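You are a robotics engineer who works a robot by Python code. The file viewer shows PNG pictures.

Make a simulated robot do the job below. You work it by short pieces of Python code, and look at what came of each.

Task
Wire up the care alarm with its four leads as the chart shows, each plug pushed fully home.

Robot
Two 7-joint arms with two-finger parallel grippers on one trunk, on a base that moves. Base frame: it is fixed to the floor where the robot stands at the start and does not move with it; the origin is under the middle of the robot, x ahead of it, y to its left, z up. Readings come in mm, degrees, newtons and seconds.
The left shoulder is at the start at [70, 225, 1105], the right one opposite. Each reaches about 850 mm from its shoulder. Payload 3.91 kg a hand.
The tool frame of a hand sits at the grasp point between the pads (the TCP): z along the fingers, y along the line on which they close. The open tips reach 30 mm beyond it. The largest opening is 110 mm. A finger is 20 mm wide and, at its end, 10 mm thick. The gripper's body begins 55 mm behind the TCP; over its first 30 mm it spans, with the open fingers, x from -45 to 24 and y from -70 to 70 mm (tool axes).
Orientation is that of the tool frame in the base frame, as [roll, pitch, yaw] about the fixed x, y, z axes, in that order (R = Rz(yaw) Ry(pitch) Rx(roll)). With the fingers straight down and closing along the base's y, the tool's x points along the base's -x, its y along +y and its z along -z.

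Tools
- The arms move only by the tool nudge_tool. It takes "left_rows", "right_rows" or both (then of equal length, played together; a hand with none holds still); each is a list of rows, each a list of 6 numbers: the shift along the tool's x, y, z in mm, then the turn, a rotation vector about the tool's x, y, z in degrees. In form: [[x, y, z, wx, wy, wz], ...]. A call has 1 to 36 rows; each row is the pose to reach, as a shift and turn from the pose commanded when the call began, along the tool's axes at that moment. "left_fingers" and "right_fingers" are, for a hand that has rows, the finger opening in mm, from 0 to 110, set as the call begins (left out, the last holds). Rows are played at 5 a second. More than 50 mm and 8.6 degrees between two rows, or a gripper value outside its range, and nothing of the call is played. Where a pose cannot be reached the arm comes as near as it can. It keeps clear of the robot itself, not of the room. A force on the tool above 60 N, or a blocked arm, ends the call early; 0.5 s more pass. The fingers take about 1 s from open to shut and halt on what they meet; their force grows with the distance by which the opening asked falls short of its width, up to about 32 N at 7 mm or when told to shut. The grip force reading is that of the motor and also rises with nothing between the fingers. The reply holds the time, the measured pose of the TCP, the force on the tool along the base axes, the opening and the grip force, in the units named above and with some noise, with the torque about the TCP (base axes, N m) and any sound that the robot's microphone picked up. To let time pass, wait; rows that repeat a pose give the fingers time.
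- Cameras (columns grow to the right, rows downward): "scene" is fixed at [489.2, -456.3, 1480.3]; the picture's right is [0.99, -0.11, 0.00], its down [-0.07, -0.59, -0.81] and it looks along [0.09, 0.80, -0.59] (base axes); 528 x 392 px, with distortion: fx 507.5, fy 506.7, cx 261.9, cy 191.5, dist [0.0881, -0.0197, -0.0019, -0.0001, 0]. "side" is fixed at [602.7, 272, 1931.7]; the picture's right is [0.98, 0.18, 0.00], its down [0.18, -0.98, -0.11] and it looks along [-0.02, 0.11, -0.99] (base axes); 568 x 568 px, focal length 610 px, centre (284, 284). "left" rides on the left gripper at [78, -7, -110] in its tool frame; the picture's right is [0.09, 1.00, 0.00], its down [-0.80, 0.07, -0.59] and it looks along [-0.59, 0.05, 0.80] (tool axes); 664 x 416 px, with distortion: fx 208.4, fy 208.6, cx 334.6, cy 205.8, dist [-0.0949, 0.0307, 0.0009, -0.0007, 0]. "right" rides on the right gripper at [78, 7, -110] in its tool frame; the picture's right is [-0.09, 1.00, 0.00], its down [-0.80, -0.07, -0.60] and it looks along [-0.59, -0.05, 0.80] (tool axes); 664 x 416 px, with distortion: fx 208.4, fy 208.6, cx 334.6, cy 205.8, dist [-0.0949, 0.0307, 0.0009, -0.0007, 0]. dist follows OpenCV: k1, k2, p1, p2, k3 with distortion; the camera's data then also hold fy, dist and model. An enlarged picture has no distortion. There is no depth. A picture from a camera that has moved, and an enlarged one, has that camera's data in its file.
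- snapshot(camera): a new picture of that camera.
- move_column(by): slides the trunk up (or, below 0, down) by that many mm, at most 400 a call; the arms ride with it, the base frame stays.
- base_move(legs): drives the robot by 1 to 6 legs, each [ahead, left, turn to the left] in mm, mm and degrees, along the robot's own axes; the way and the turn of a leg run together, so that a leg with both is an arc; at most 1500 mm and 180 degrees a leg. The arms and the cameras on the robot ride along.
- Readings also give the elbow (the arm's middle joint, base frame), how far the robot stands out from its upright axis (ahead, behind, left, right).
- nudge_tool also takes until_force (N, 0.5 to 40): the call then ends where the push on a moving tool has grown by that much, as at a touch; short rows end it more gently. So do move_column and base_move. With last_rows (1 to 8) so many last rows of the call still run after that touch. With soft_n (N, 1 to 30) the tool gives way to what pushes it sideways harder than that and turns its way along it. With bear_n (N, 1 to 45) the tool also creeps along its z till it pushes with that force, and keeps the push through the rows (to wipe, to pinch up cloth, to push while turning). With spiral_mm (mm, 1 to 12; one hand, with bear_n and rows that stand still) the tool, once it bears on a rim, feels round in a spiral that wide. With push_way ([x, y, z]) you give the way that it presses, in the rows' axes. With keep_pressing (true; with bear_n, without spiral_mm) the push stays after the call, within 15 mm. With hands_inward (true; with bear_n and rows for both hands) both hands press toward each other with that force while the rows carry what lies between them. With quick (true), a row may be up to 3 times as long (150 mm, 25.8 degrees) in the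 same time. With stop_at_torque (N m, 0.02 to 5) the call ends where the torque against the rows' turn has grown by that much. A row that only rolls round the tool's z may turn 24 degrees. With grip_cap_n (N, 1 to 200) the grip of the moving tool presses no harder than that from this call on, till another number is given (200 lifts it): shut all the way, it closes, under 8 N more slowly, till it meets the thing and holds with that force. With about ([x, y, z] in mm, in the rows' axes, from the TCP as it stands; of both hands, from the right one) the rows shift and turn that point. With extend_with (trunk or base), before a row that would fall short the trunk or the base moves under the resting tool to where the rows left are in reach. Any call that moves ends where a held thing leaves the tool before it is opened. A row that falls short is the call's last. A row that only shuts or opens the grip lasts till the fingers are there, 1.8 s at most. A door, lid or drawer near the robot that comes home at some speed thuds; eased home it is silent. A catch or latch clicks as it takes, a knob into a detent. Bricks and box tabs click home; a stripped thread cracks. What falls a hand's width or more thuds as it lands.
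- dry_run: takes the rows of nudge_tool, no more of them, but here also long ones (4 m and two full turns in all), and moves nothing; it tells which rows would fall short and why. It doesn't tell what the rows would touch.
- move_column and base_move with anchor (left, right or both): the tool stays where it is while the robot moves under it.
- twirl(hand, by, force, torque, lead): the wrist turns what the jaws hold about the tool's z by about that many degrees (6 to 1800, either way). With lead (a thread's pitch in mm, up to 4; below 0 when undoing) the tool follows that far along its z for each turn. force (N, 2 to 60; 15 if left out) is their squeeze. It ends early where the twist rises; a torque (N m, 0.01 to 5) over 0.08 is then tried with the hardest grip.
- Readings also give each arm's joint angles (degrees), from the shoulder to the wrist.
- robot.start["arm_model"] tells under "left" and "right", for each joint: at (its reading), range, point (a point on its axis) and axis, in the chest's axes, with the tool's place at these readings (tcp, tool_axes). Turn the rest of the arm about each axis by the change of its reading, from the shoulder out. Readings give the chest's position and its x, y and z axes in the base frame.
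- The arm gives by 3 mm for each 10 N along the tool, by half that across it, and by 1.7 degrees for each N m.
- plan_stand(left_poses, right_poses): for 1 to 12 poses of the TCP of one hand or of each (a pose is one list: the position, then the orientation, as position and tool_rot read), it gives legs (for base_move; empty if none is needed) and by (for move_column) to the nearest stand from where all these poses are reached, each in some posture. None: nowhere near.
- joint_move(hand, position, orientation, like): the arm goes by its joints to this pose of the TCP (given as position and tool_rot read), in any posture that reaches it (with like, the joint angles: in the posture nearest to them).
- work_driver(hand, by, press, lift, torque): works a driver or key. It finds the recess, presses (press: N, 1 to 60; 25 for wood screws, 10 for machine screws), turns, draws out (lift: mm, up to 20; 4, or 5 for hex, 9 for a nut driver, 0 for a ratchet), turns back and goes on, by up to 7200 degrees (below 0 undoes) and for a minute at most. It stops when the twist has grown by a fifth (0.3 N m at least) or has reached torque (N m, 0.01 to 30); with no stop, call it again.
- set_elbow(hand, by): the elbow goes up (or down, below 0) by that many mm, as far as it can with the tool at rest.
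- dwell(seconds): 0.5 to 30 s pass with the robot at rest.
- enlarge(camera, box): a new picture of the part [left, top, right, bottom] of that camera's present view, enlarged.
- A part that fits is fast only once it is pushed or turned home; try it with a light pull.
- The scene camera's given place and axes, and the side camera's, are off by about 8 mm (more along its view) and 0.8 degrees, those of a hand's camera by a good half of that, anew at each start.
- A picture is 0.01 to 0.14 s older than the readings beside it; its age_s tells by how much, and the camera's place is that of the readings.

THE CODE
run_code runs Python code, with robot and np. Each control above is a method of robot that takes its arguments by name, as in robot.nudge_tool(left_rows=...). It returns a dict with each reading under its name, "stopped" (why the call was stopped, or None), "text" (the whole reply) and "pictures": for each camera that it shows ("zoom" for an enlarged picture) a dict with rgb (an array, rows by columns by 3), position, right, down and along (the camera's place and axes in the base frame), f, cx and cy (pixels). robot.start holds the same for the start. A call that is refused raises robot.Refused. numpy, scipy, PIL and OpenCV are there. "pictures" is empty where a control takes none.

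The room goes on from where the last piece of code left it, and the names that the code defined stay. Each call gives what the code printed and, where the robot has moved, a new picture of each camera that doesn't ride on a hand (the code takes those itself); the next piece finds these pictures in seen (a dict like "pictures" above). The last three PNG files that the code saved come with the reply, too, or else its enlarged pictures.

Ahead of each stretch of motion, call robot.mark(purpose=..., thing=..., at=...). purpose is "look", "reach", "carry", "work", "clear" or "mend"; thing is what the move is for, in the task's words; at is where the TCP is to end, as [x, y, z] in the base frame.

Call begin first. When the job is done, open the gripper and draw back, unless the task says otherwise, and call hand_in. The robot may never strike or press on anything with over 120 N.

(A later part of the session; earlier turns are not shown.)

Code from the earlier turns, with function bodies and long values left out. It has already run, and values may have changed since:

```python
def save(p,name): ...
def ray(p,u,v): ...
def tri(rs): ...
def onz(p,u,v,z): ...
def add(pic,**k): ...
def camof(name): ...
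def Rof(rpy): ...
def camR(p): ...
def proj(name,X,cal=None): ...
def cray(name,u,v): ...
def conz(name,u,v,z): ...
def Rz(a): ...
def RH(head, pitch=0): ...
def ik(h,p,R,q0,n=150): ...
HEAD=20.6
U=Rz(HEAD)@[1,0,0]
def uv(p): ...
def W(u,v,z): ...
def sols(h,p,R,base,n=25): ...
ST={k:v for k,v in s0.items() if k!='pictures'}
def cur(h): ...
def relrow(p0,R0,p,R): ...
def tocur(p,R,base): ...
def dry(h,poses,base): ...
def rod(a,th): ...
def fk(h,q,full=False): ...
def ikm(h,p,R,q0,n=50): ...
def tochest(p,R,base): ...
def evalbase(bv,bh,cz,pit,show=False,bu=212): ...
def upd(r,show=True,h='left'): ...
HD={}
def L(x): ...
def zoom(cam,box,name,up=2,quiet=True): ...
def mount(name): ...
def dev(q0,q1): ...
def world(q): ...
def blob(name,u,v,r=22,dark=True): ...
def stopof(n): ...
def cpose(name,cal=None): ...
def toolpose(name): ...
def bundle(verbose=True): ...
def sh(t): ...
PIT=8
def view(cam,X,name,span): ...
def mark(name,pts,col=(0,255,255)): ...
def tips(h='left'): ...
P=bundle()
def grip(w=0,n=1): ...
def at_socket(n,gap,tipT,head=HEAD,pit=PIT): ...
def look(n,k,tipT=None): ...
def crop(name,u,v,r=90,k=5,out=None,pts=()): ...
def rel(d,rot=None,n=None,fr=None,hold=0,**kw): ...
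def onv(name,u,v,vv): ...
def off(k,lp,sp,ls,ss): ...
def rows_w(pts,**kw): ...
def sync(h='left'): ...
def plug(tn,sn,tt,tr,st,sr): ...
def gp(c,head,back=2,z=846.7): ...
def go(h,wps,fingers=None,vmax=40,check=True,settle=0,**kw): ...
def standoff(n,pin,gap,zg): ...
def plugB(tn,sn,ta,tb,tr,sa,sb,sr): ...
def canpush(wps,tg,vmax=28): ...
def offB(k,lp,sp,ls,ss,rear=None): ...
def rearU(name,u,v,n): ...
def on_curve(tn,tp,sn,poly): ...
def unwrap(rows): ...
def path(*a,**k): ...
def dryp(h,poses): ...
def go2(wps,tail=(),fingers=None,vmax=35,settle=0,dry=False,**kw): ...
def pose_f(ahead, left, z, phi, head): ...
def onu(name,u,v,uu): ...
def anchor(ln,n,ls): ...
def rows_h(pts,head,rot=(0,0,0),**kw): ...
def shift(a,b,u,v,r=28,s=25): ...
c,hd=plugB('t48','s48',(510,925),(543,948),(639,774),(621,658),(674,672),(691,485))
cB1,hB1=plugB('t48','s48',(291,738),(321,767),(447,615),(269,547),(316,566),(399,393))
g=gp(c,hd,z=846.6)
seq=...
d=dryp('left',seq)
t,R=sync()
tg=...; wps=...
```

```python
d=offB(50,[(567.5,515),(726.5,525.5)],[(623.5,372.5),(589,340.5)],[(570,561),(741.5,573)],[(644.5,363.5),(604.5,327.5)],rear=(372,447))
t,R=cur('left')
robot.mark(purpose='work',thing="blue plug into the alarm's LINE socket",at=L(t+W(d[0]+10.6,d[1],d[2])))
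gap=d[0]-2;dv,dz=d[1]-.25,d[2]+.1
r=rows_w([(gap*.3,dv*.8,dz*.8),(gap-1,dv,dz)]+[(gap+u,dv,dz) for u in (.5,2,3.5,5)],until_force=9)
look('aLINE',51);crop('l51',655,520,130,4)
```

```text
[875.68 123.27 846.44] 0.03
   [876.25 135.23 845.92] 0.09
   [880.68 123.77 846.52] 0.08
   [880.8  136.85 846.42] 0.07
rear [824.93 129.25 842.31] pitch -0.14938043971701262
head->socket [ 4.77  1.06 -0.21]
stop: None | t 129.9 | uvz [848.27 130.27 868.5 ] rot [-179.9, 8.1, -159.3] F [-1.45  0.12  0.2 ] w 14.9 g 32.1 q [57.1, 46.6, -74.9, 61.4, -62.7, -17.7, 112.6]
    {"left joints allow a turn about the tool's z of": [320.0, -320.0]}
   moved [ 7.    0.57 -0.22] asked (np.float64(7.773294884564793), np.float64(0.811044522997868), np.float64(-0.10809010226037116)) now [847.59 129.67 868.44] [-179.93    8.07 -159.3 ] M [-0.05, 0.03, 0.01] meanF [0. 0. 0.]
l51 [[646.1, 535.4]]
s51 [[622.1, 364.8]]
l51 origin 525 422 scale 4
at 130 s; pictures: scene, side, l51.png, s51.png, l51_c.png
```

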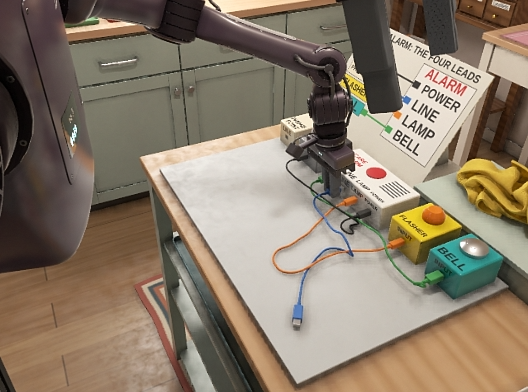

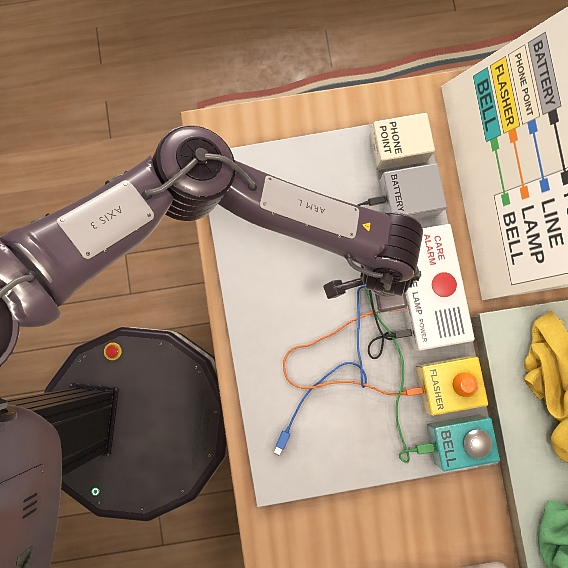

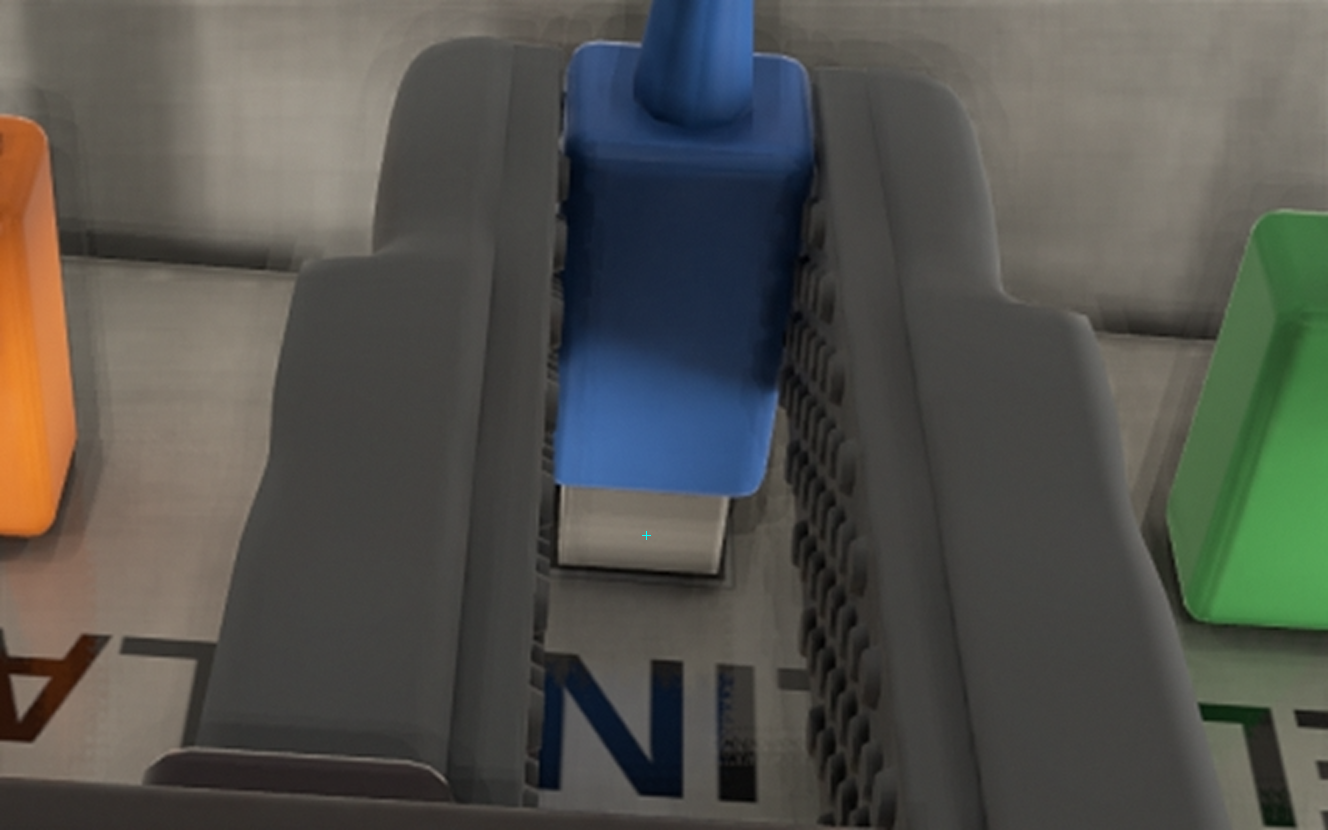

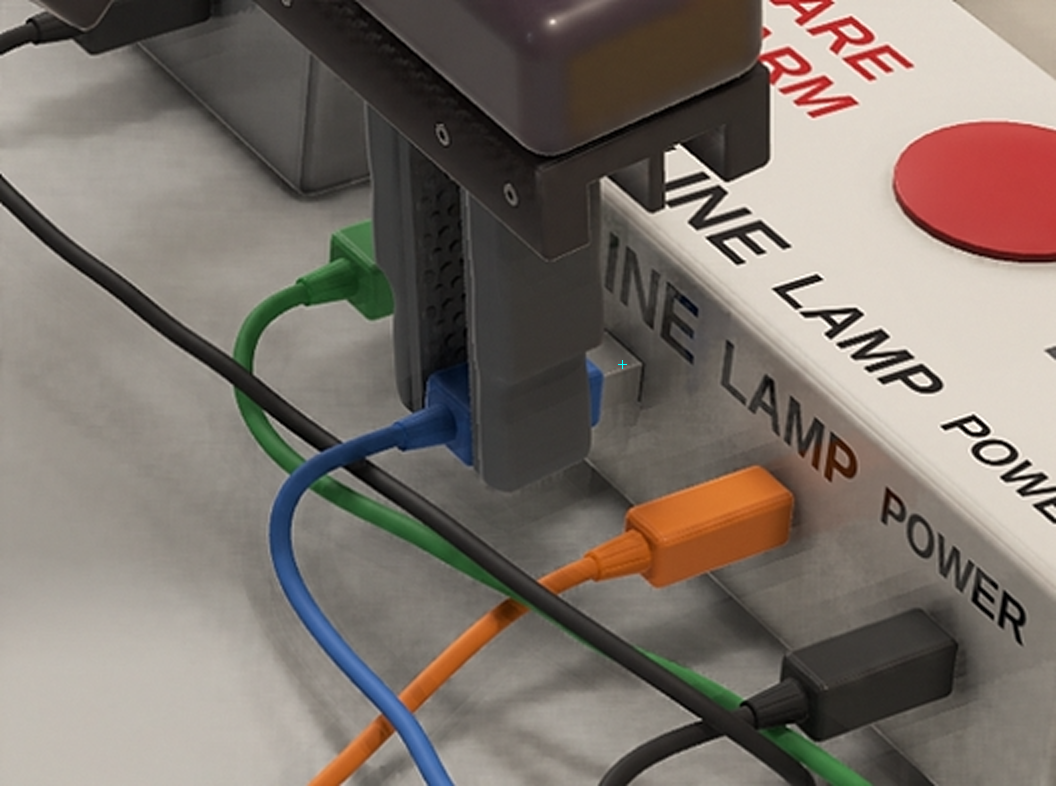

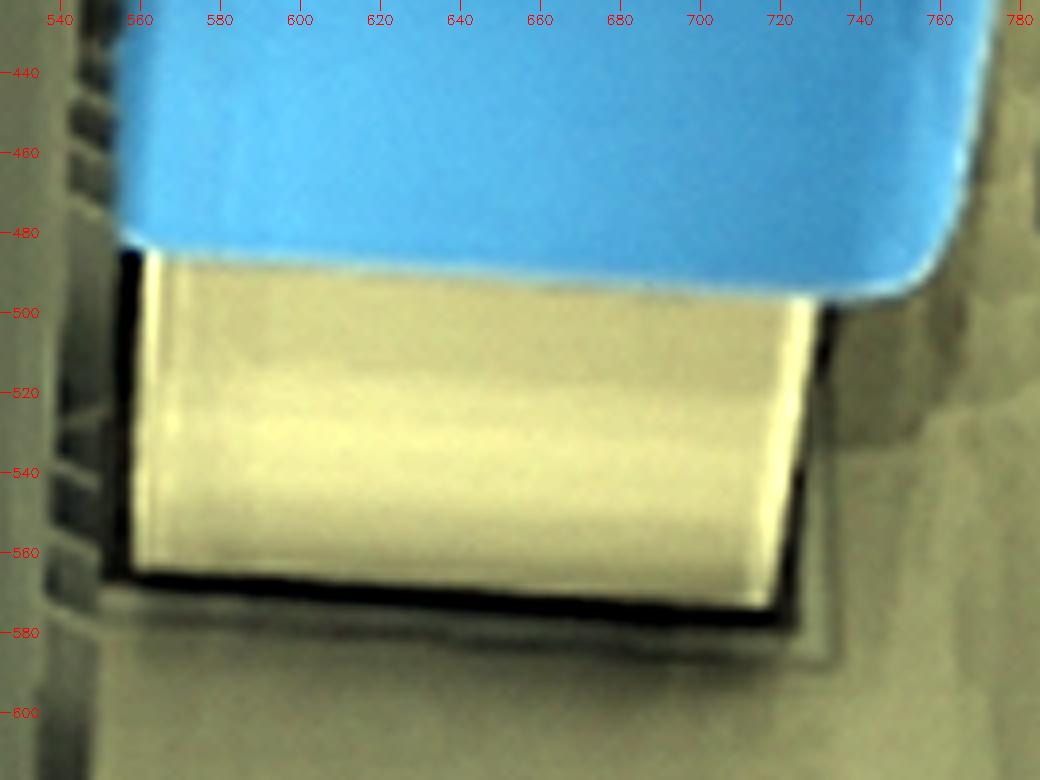

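```python
r=rows_w([(u,0,.1) for u in (1.8,3.6,5.4,7.2,9,10.6,12,13.3,14.5)],until_force=16)
look('aLINE',52)
sx,sy,q=shift('s50','s52',405,435,26,95);print(sx,sy,q);rearU('s52',372+sx,447+sy,'aLINE')
```

```text
stop: None | t 131.9 | uvz [857.65 129.63 868.2 ] rot [-179.8, 7.5, -159.5] F [-10.72  -1.53   1.5 ] w 14.8 g 32.3 q [58.4, 44.0, -75.1, 56.0, -63.5, -16.3, 110.1]
    {"left joints allow a turn about the tool's z of": [320.0, -320.0], 'heard': 'snap'}
   moved [ 9.36  0.91 -0.1 ] asked (14.5, 0, 0.1) now [856.95 130.58 868.34] [-179.8     7.43 -159.44] M [-0.12, 0.16, 0.03] meanF [0. 0. 0.]
l52 [[648.4, 547.5]]
s52 [[622.1, 364.8]]
69.55 -28.95 0.94
aLINE rear to face 40.08 dz 0.87
at 132 s; pictures: scene, side, l52.png, s52.png
```

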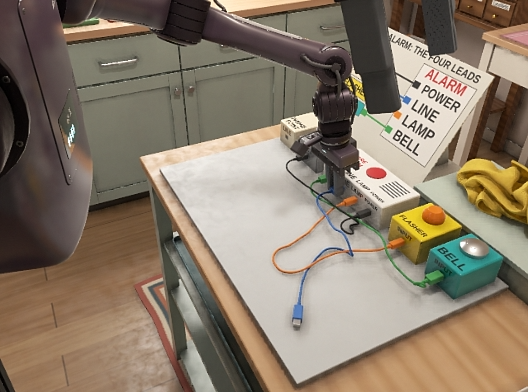

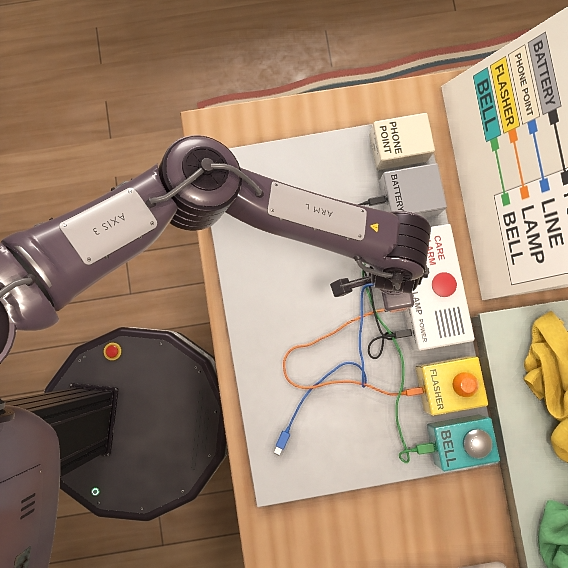

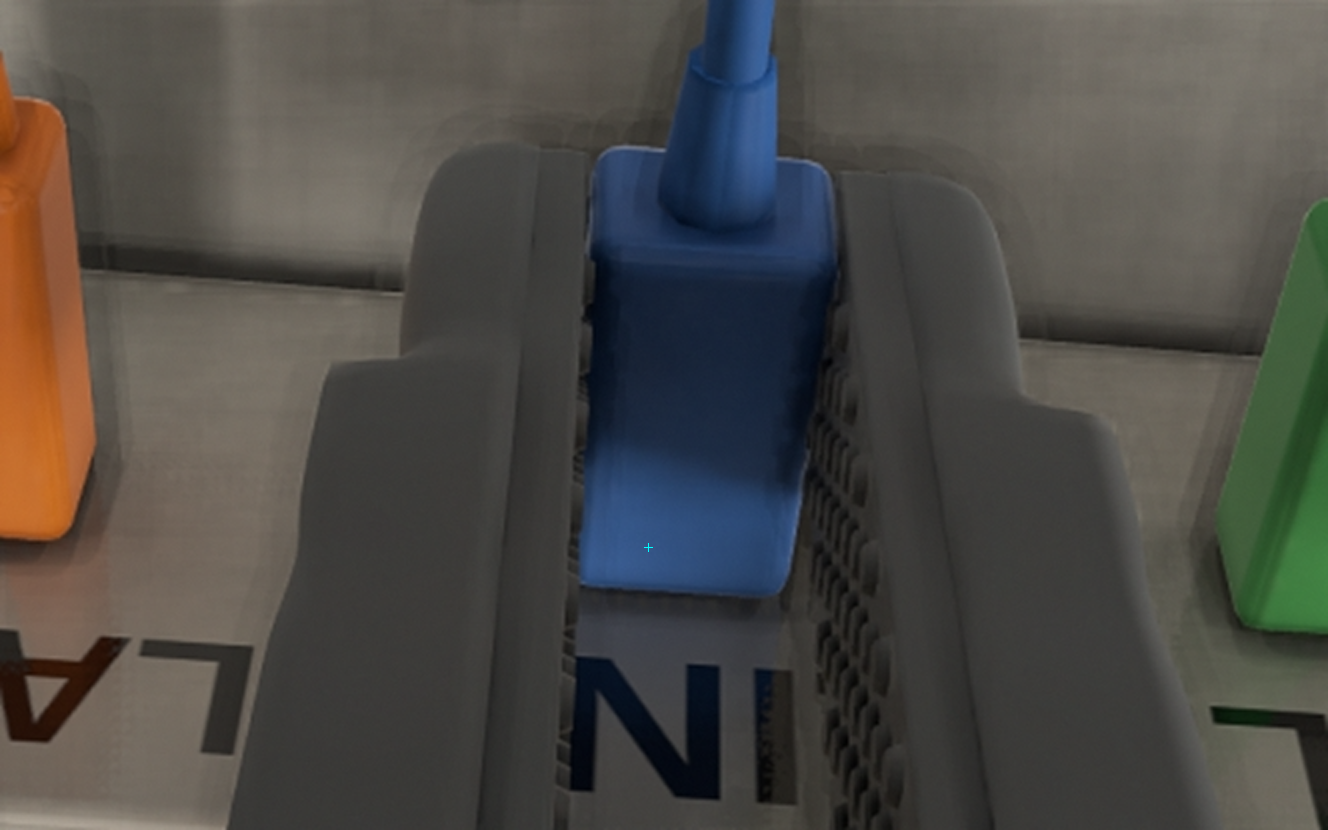

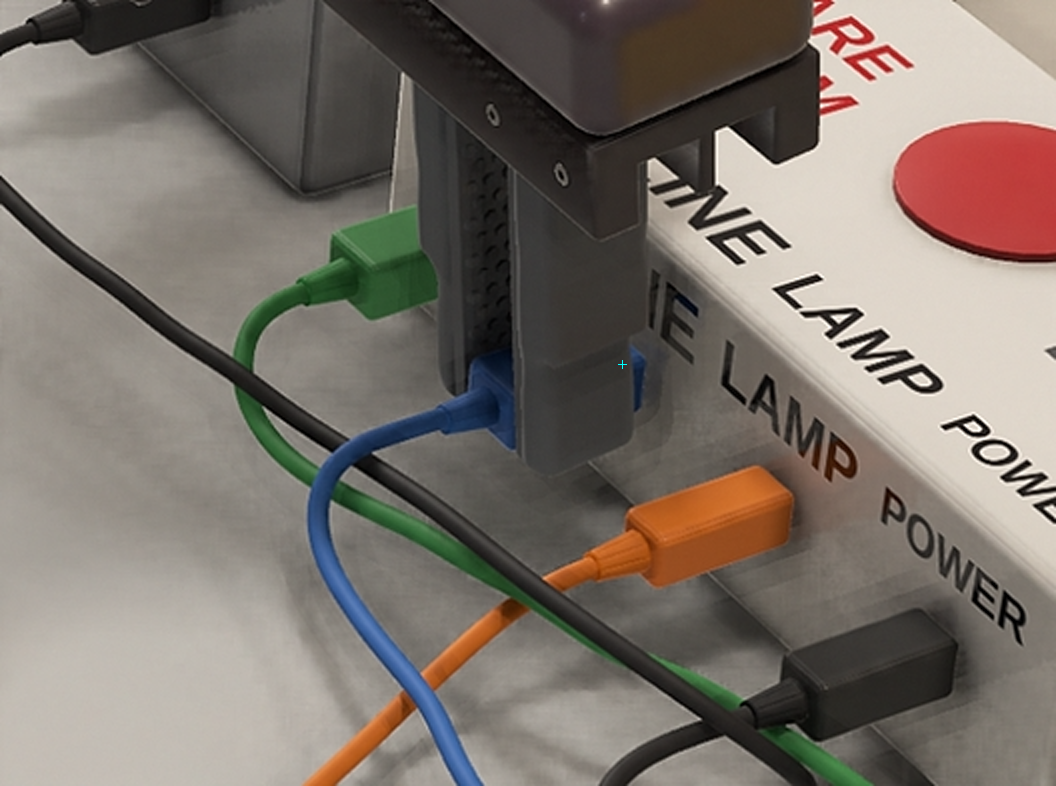

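```python
r=rows_w([(-3.5,0,0),(-7.4,0,0),(-7.4,0,0),(-7.4,0,0)])
view('scene',P['aLINE']-20*U,'s53',90);print(shift('s52','s53',475,408,26))
view('side',W(700,-40,820),'t54',340);view('scene',W(700,-40,820),'s54',340)
```

```text
stop: None | t 132.7 | uvz [857.33 129.64 867.8 ] rot [-179.7, 8.0, -159.4] F [ 3.08 -0.62 -0.5 ] w 14.8 g 31.7 q [57.7, 45.4, -74.7, 58.7, -62.7, -17.1, 111.1]
    {'left_mean force': [1.81, -0.3, -0.44], 'right_mean force': [-0.45, 0.21, -0.01], "left joints allow a turn about the tool's z of": [320.0, -320.0]}
   moved [ 0.19 -0.76 -0.49] asked (-7.4, 0, 0) now [857.15 129.82 867.85] [-179.74    8.06 -159.35] M [-0.03, -0.02, -0.03] meanF [ 1.59 -0.92 -0.44]
(0.02, 2.02, 0.98)
at 133 s; pictures: scene, side, s53.png, t54.png, s54.png
```

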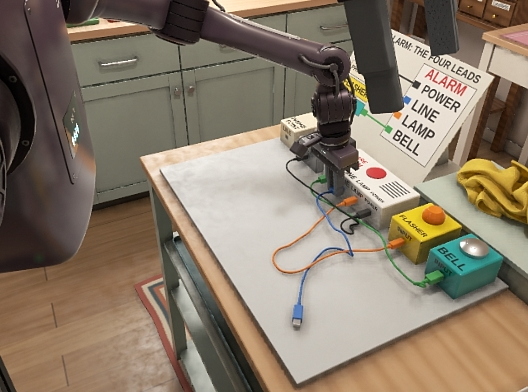

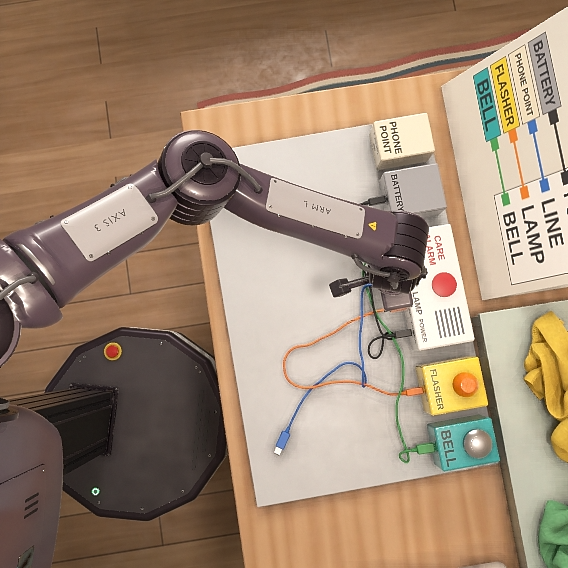

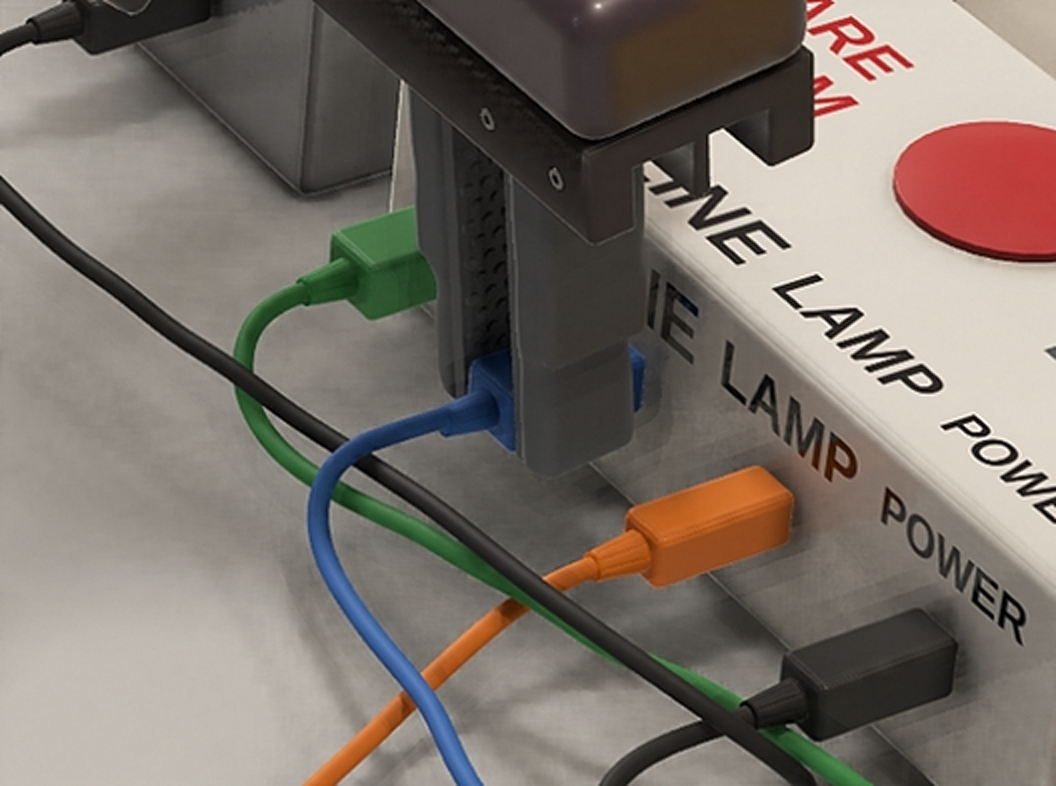

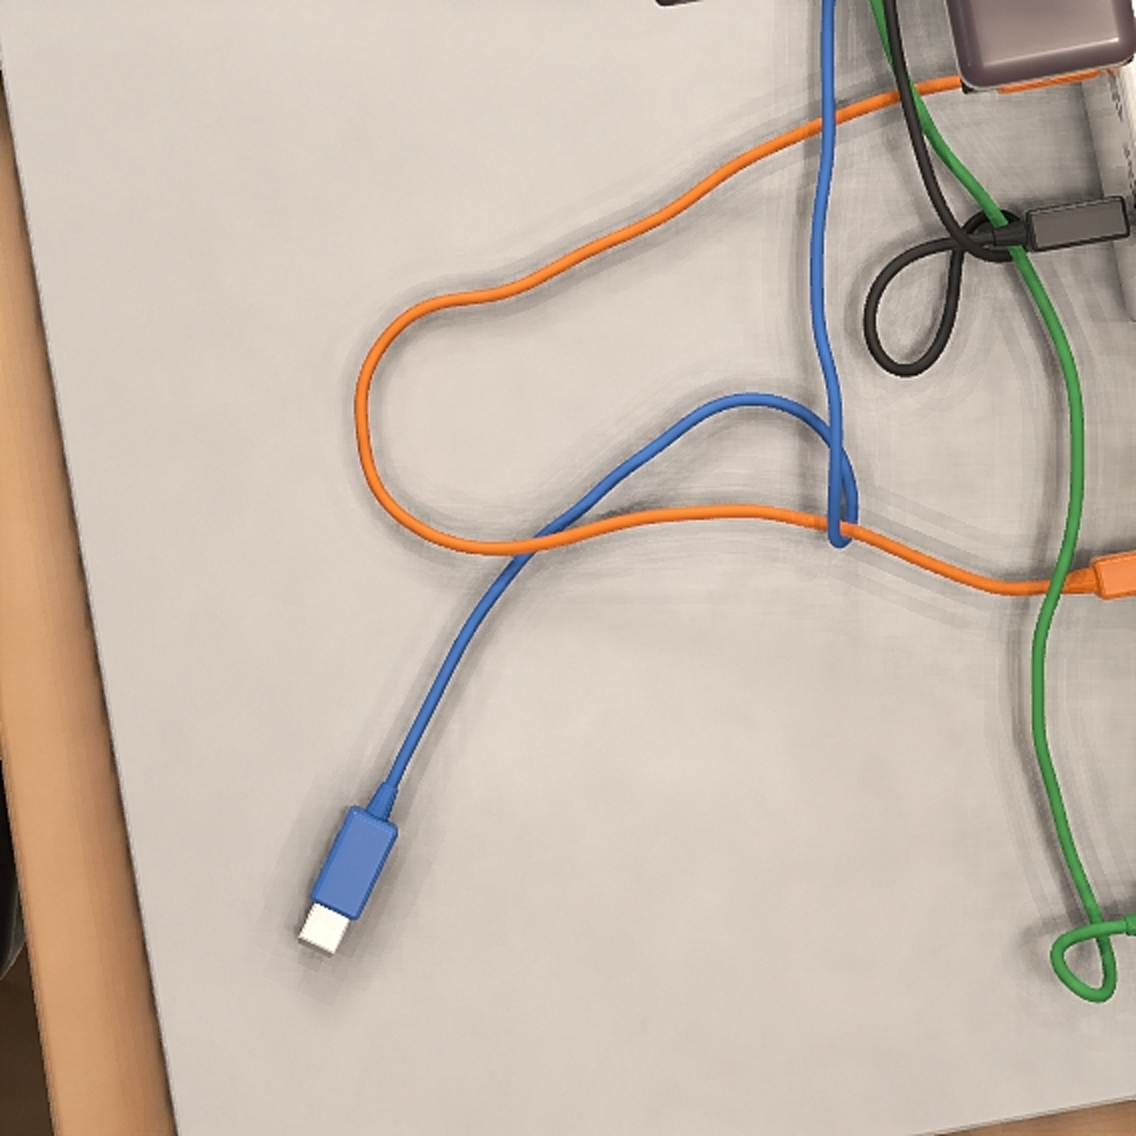

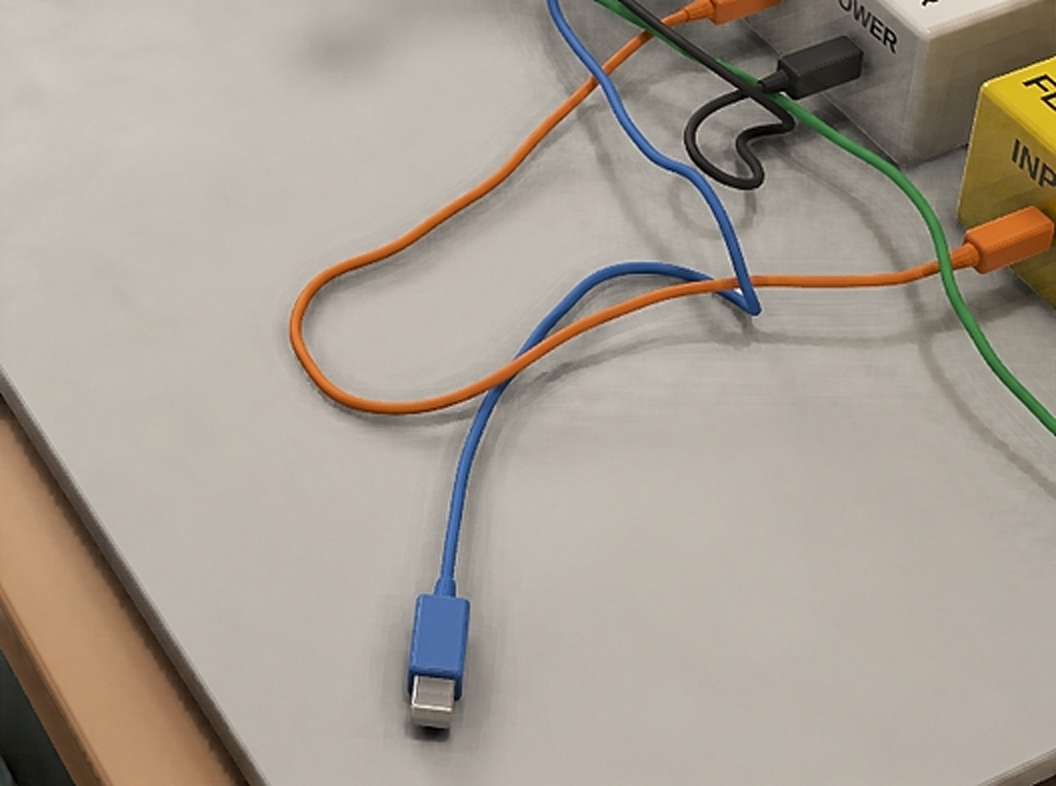

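```python
p,R=cur('left')[:2]
print(p,uv(p))
view('side',W(720,0,815),'s55',520)
view('scene',W(720,0,815),'t55',520)
```

```text
[756.66 423.1  867.85] [857.15 129.82 867.85]
at 133 s; pictures: s55.png, t55.png
```

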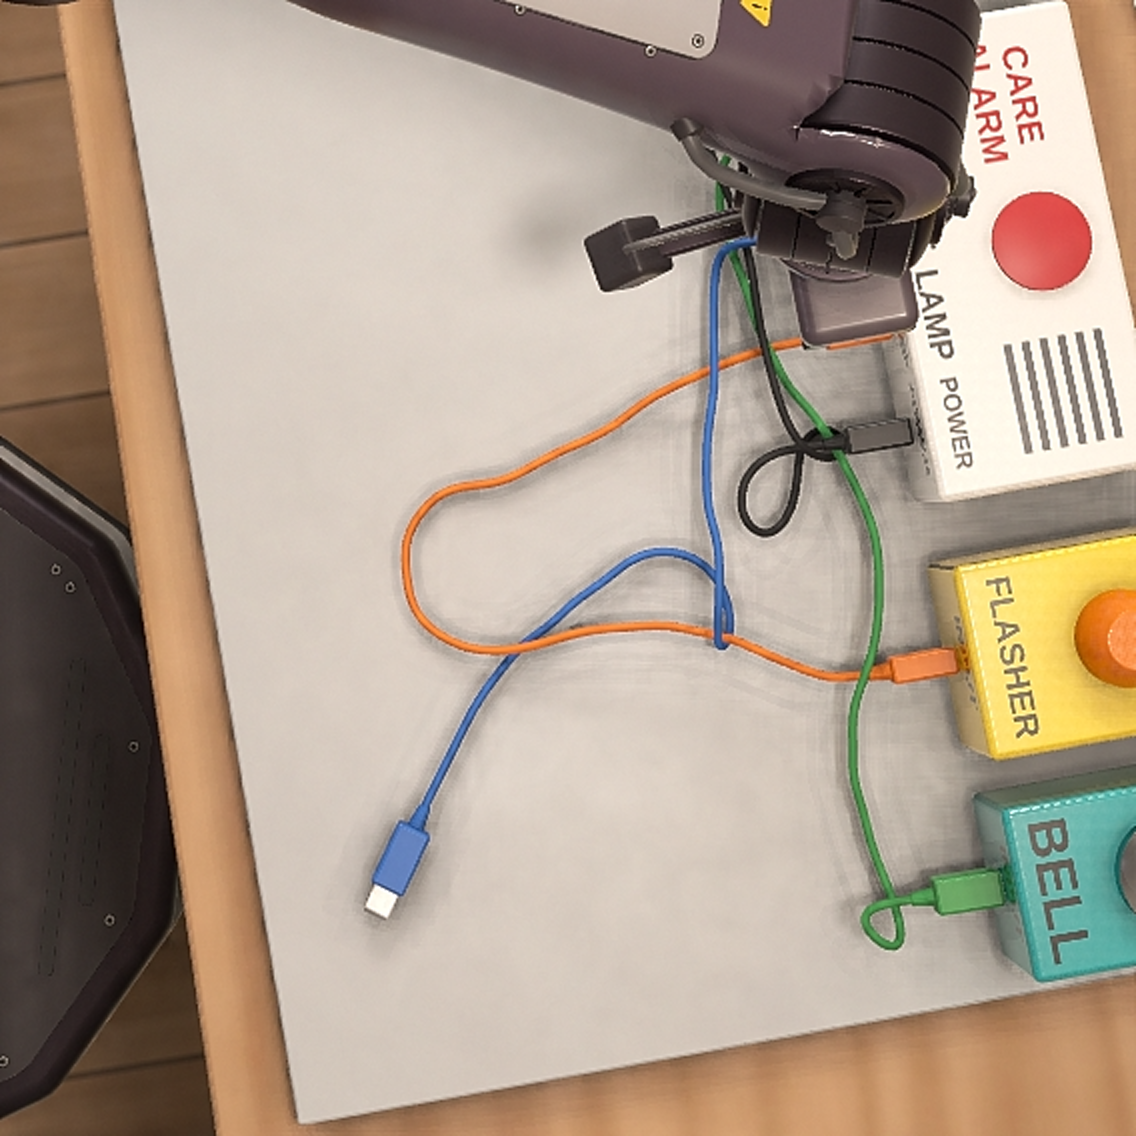

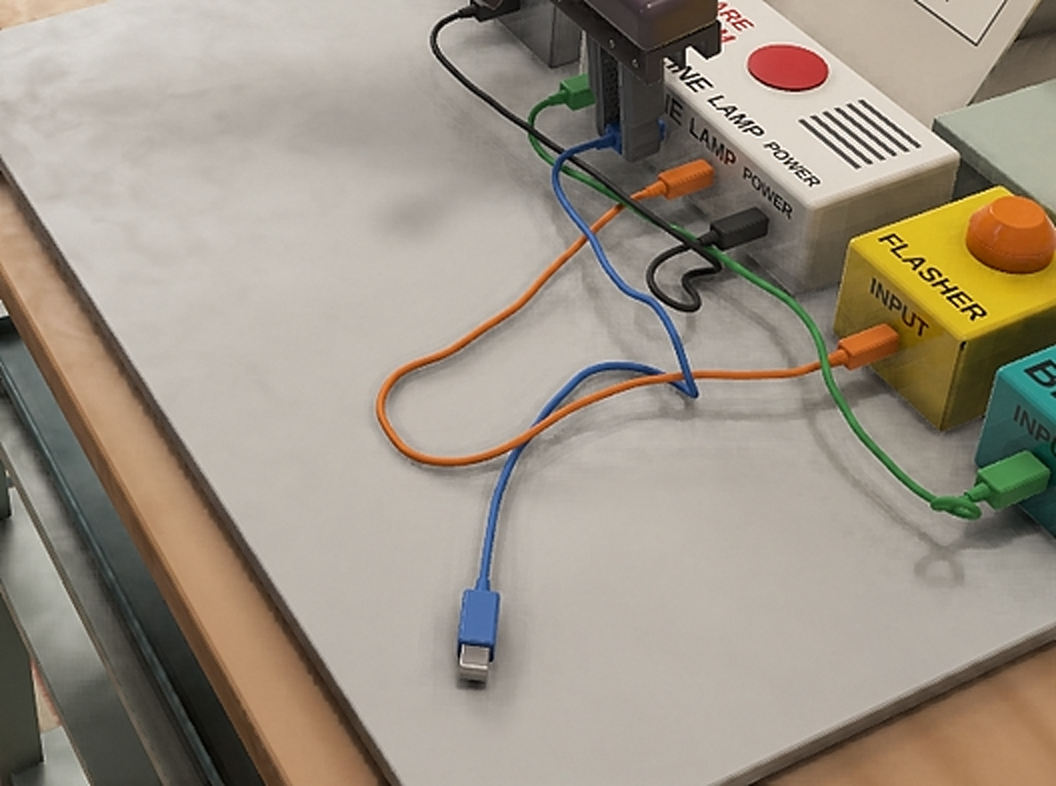

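```python
view('side',W(620,-120,818),'s56',170)
view('scene',W(620,-120,818),'t56',160)
```

```text
at 133 s; pictures: s56.png, t56.png
```

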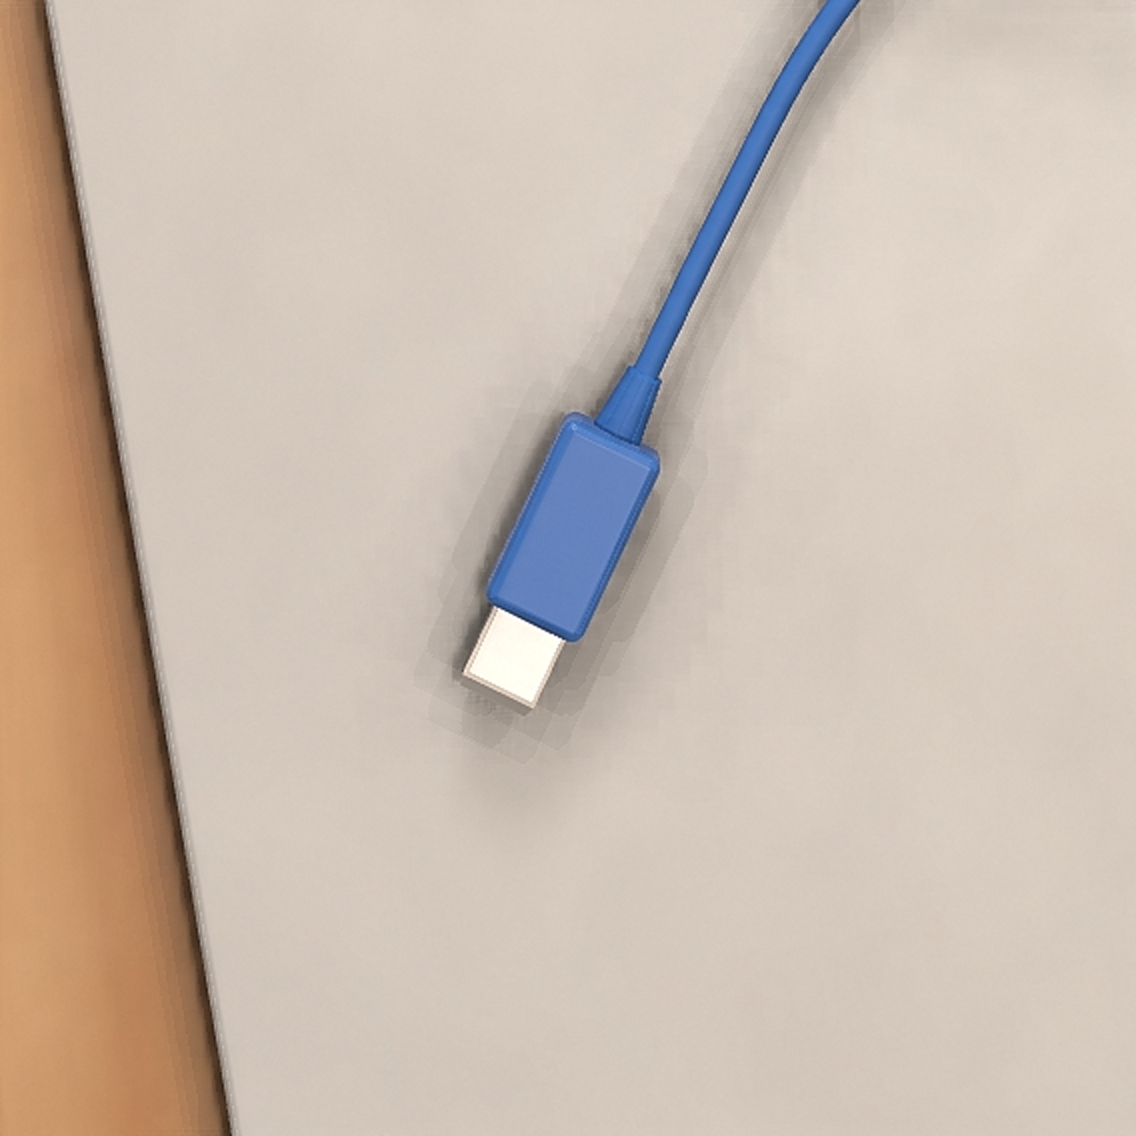

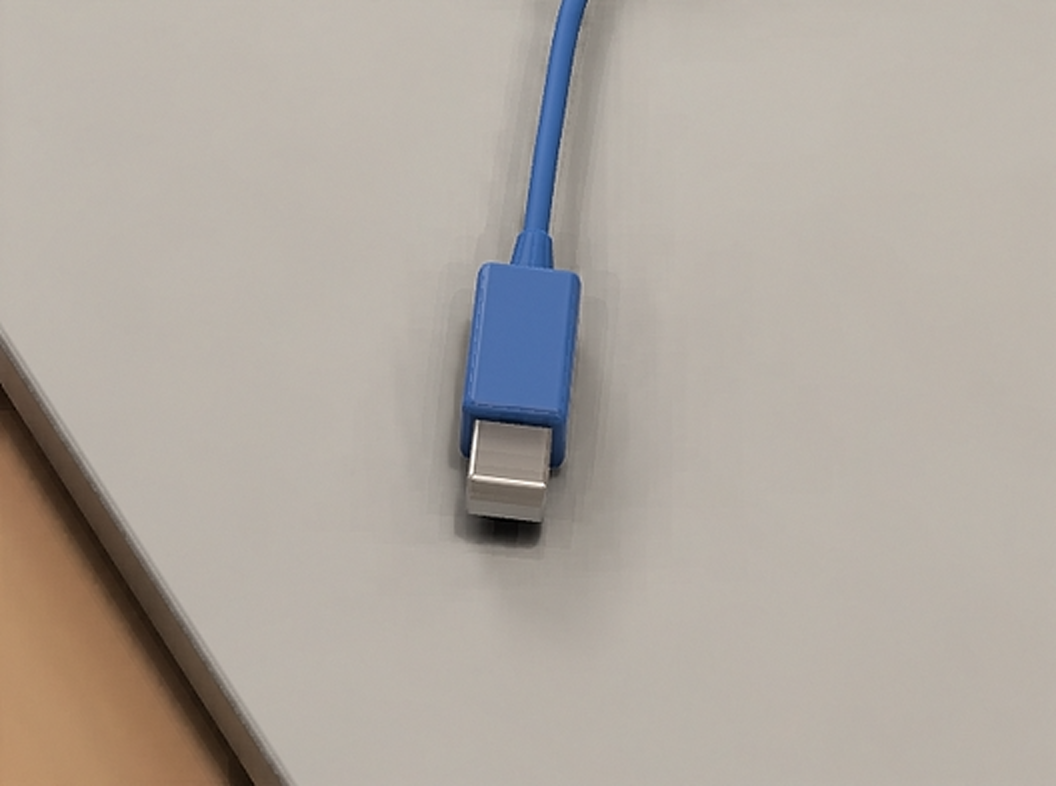

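```python
c,hd=plugB('t56','s56',(470,476),(546,481),(536,238),(464,674),(533,707),(649,372)) if False else plugB('s56','t56',(464,674),(533,707),(649,372),(470,476),(546,481),(536,238))
print(uv(c),hd)
g=gp(c,hd,z=846.6);print(uv(g),g)
print({k:v for k,v in ST.items() if 'left' in k})
```

```text
a [ 609.77 -119.44  782.28] b [ 619.48 -126.01  782.94] rear [645.48 -79.55 778.1 ] [14.5 14.5 14.5 14.5 15.1 15.1] len 53.06254582406095
[630.94 -99.89 818.5 ] -104.94666183243241
[634.13 -95.43 846.6 ] [627.16 133.78 846.6 ]
{'left_position': array([756.66, 423.1 , 867.85]), 'left_tool_rot': array([-179.74,    8.06, -159.35]), 'left_contact_force': [3.1, 0.5, -0.5], 'left_moment': [-0.03, -0.02, -0.03], 'left_width': 14.8, 'left_grasp_force': 31.7, 'left_joint angles': [57.7, 45.4, -74.7, 58.7, -62.7, -17.1, 111.1], 'left_elbow': [449.8, 447.8, 1228.3], 'trunk travel left (down, up)': [-836.0, 104.0], "left joints allow a turn about the tool's z of": [320.0, -320.0], 'left_mean force': [1.81, -0.3, -0.44], 'stopped in row 6 (left hand)': "the force on the tool changed by as much as was asked; the commanded pose now lies on the row's line, as far along as the tool got", 'stopped in row 9 (left hand)': "the force on the tool changed by as much as was asked; the commanded pose now lies on the row's line, as far along as the tool got"}
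at 133 s; pictures: none, as the robot has not moved
```

```python
view('side',W(620,-120,818),'t57',170)
view('scene',W(620,-120,818),'s57',160)
c,hd=plugB('t57','s57',(464,674),(533,707),(649,372),(470,476),(546,481),(536,238))
print(uv(c),hd)
g=gp(c,hd,z=846.6);print(uv(g),g)
```

```text
a [ 601.82 -132.53  822.48] b [ 611.11 -138.92  823.12] rear [636.47 -94.23 818.52] [0.  0.  0.  0.  0.2 0.2] len 51.20772476682346
[ 621.82 -114.49  818.5 ] -105.26996030986311
[ 625.03 -110.05  846.6 ] [623.78 116.9  846.6 ]
at 133 s; pictures: t57.png, s57.png
```

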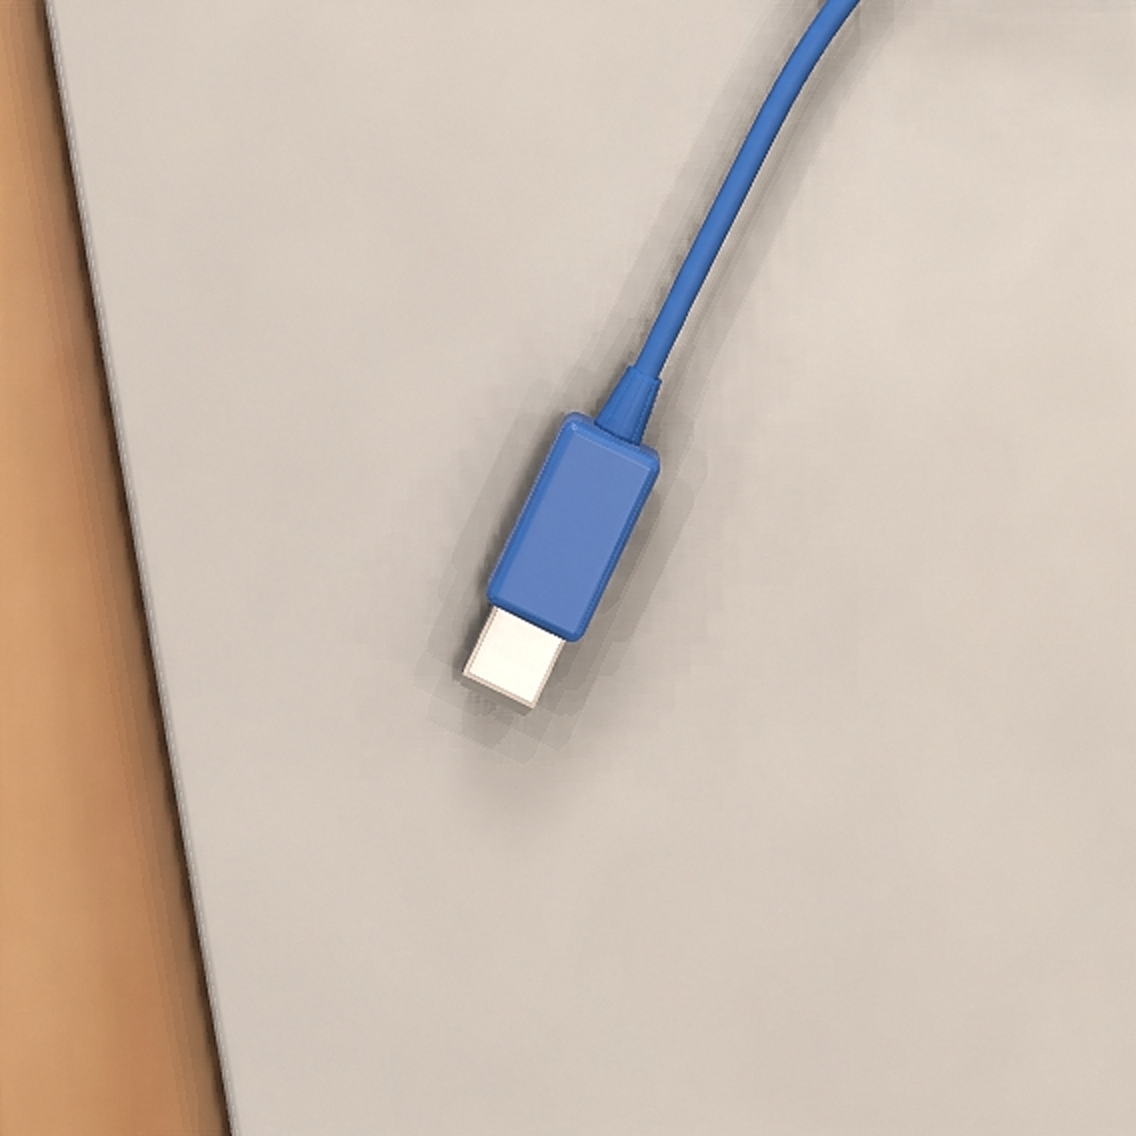

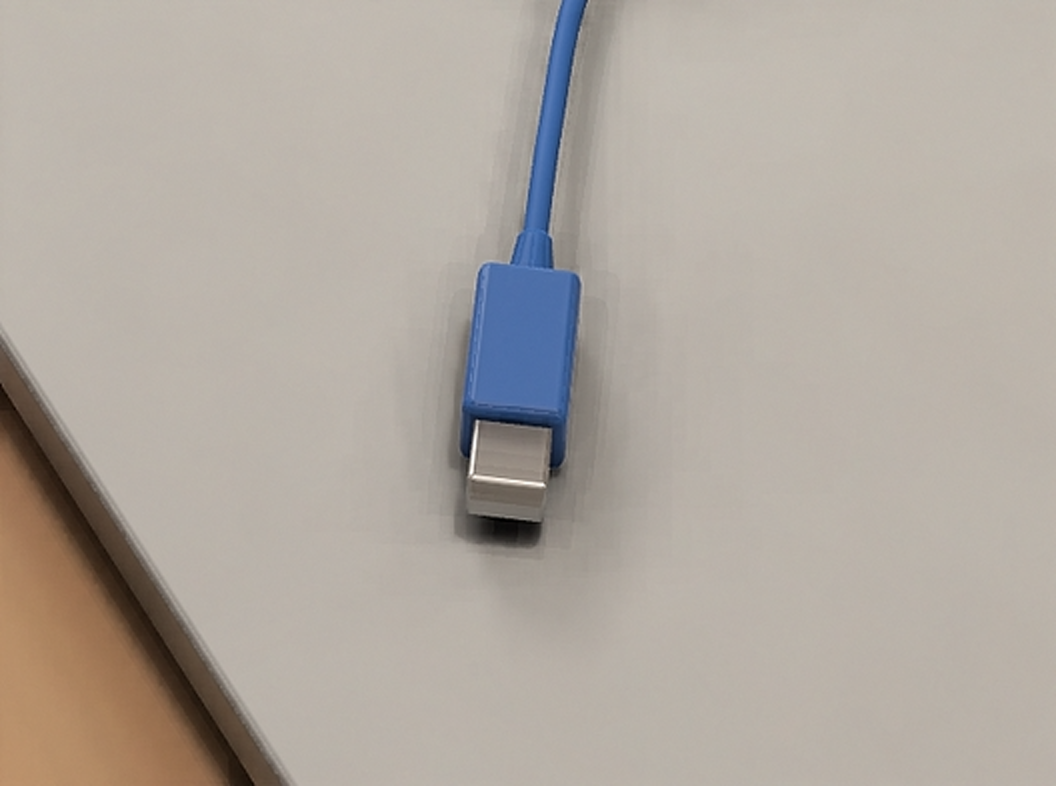

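```python
HD['left']=HEAD
t,R=cur('left')
wps1=[(t+[0,0,34]-2*U,HEAD-2,PIT),(W(740,10,920),HEAD-55,PIT),(g+[0,0,40],hd+3,PIT),(g+[0,0,16],hd,PIT),(g,hd,PIT)]
go2(wps1,vmax=38,dry=True)
tg=standoff('PH',12.6,5,846.3);print(uv(tg))
wps2=[(g+[0,0,40],hd+3,PIT),(W(635,-80,985),hd+25,PIT),(W(690,130,1000),HEAD-42,PIT),(W(790,345,935),HEAD-4,PIT),(tg-12*U+[0,0,26],HEAD,PIT),(tg-5*U+[0,0,3],HEAD,PIT),(tg,HEAD,PIT)]
print(dryp('left',[(p,RH(a,b)) for p,a,b in wps1+wps2]+[(tg+24*U,RH(HEAD,PIT))]))
view('side',W(850,330,830),'t58',330)
view('scene',W(850,330,830),'s58',330)
```

```text
19 every row is in reach
[841.31 380.29 870.6 ]
every row is in reach
at 133 s; pictures: scene, side, t58.png, s58.png
```

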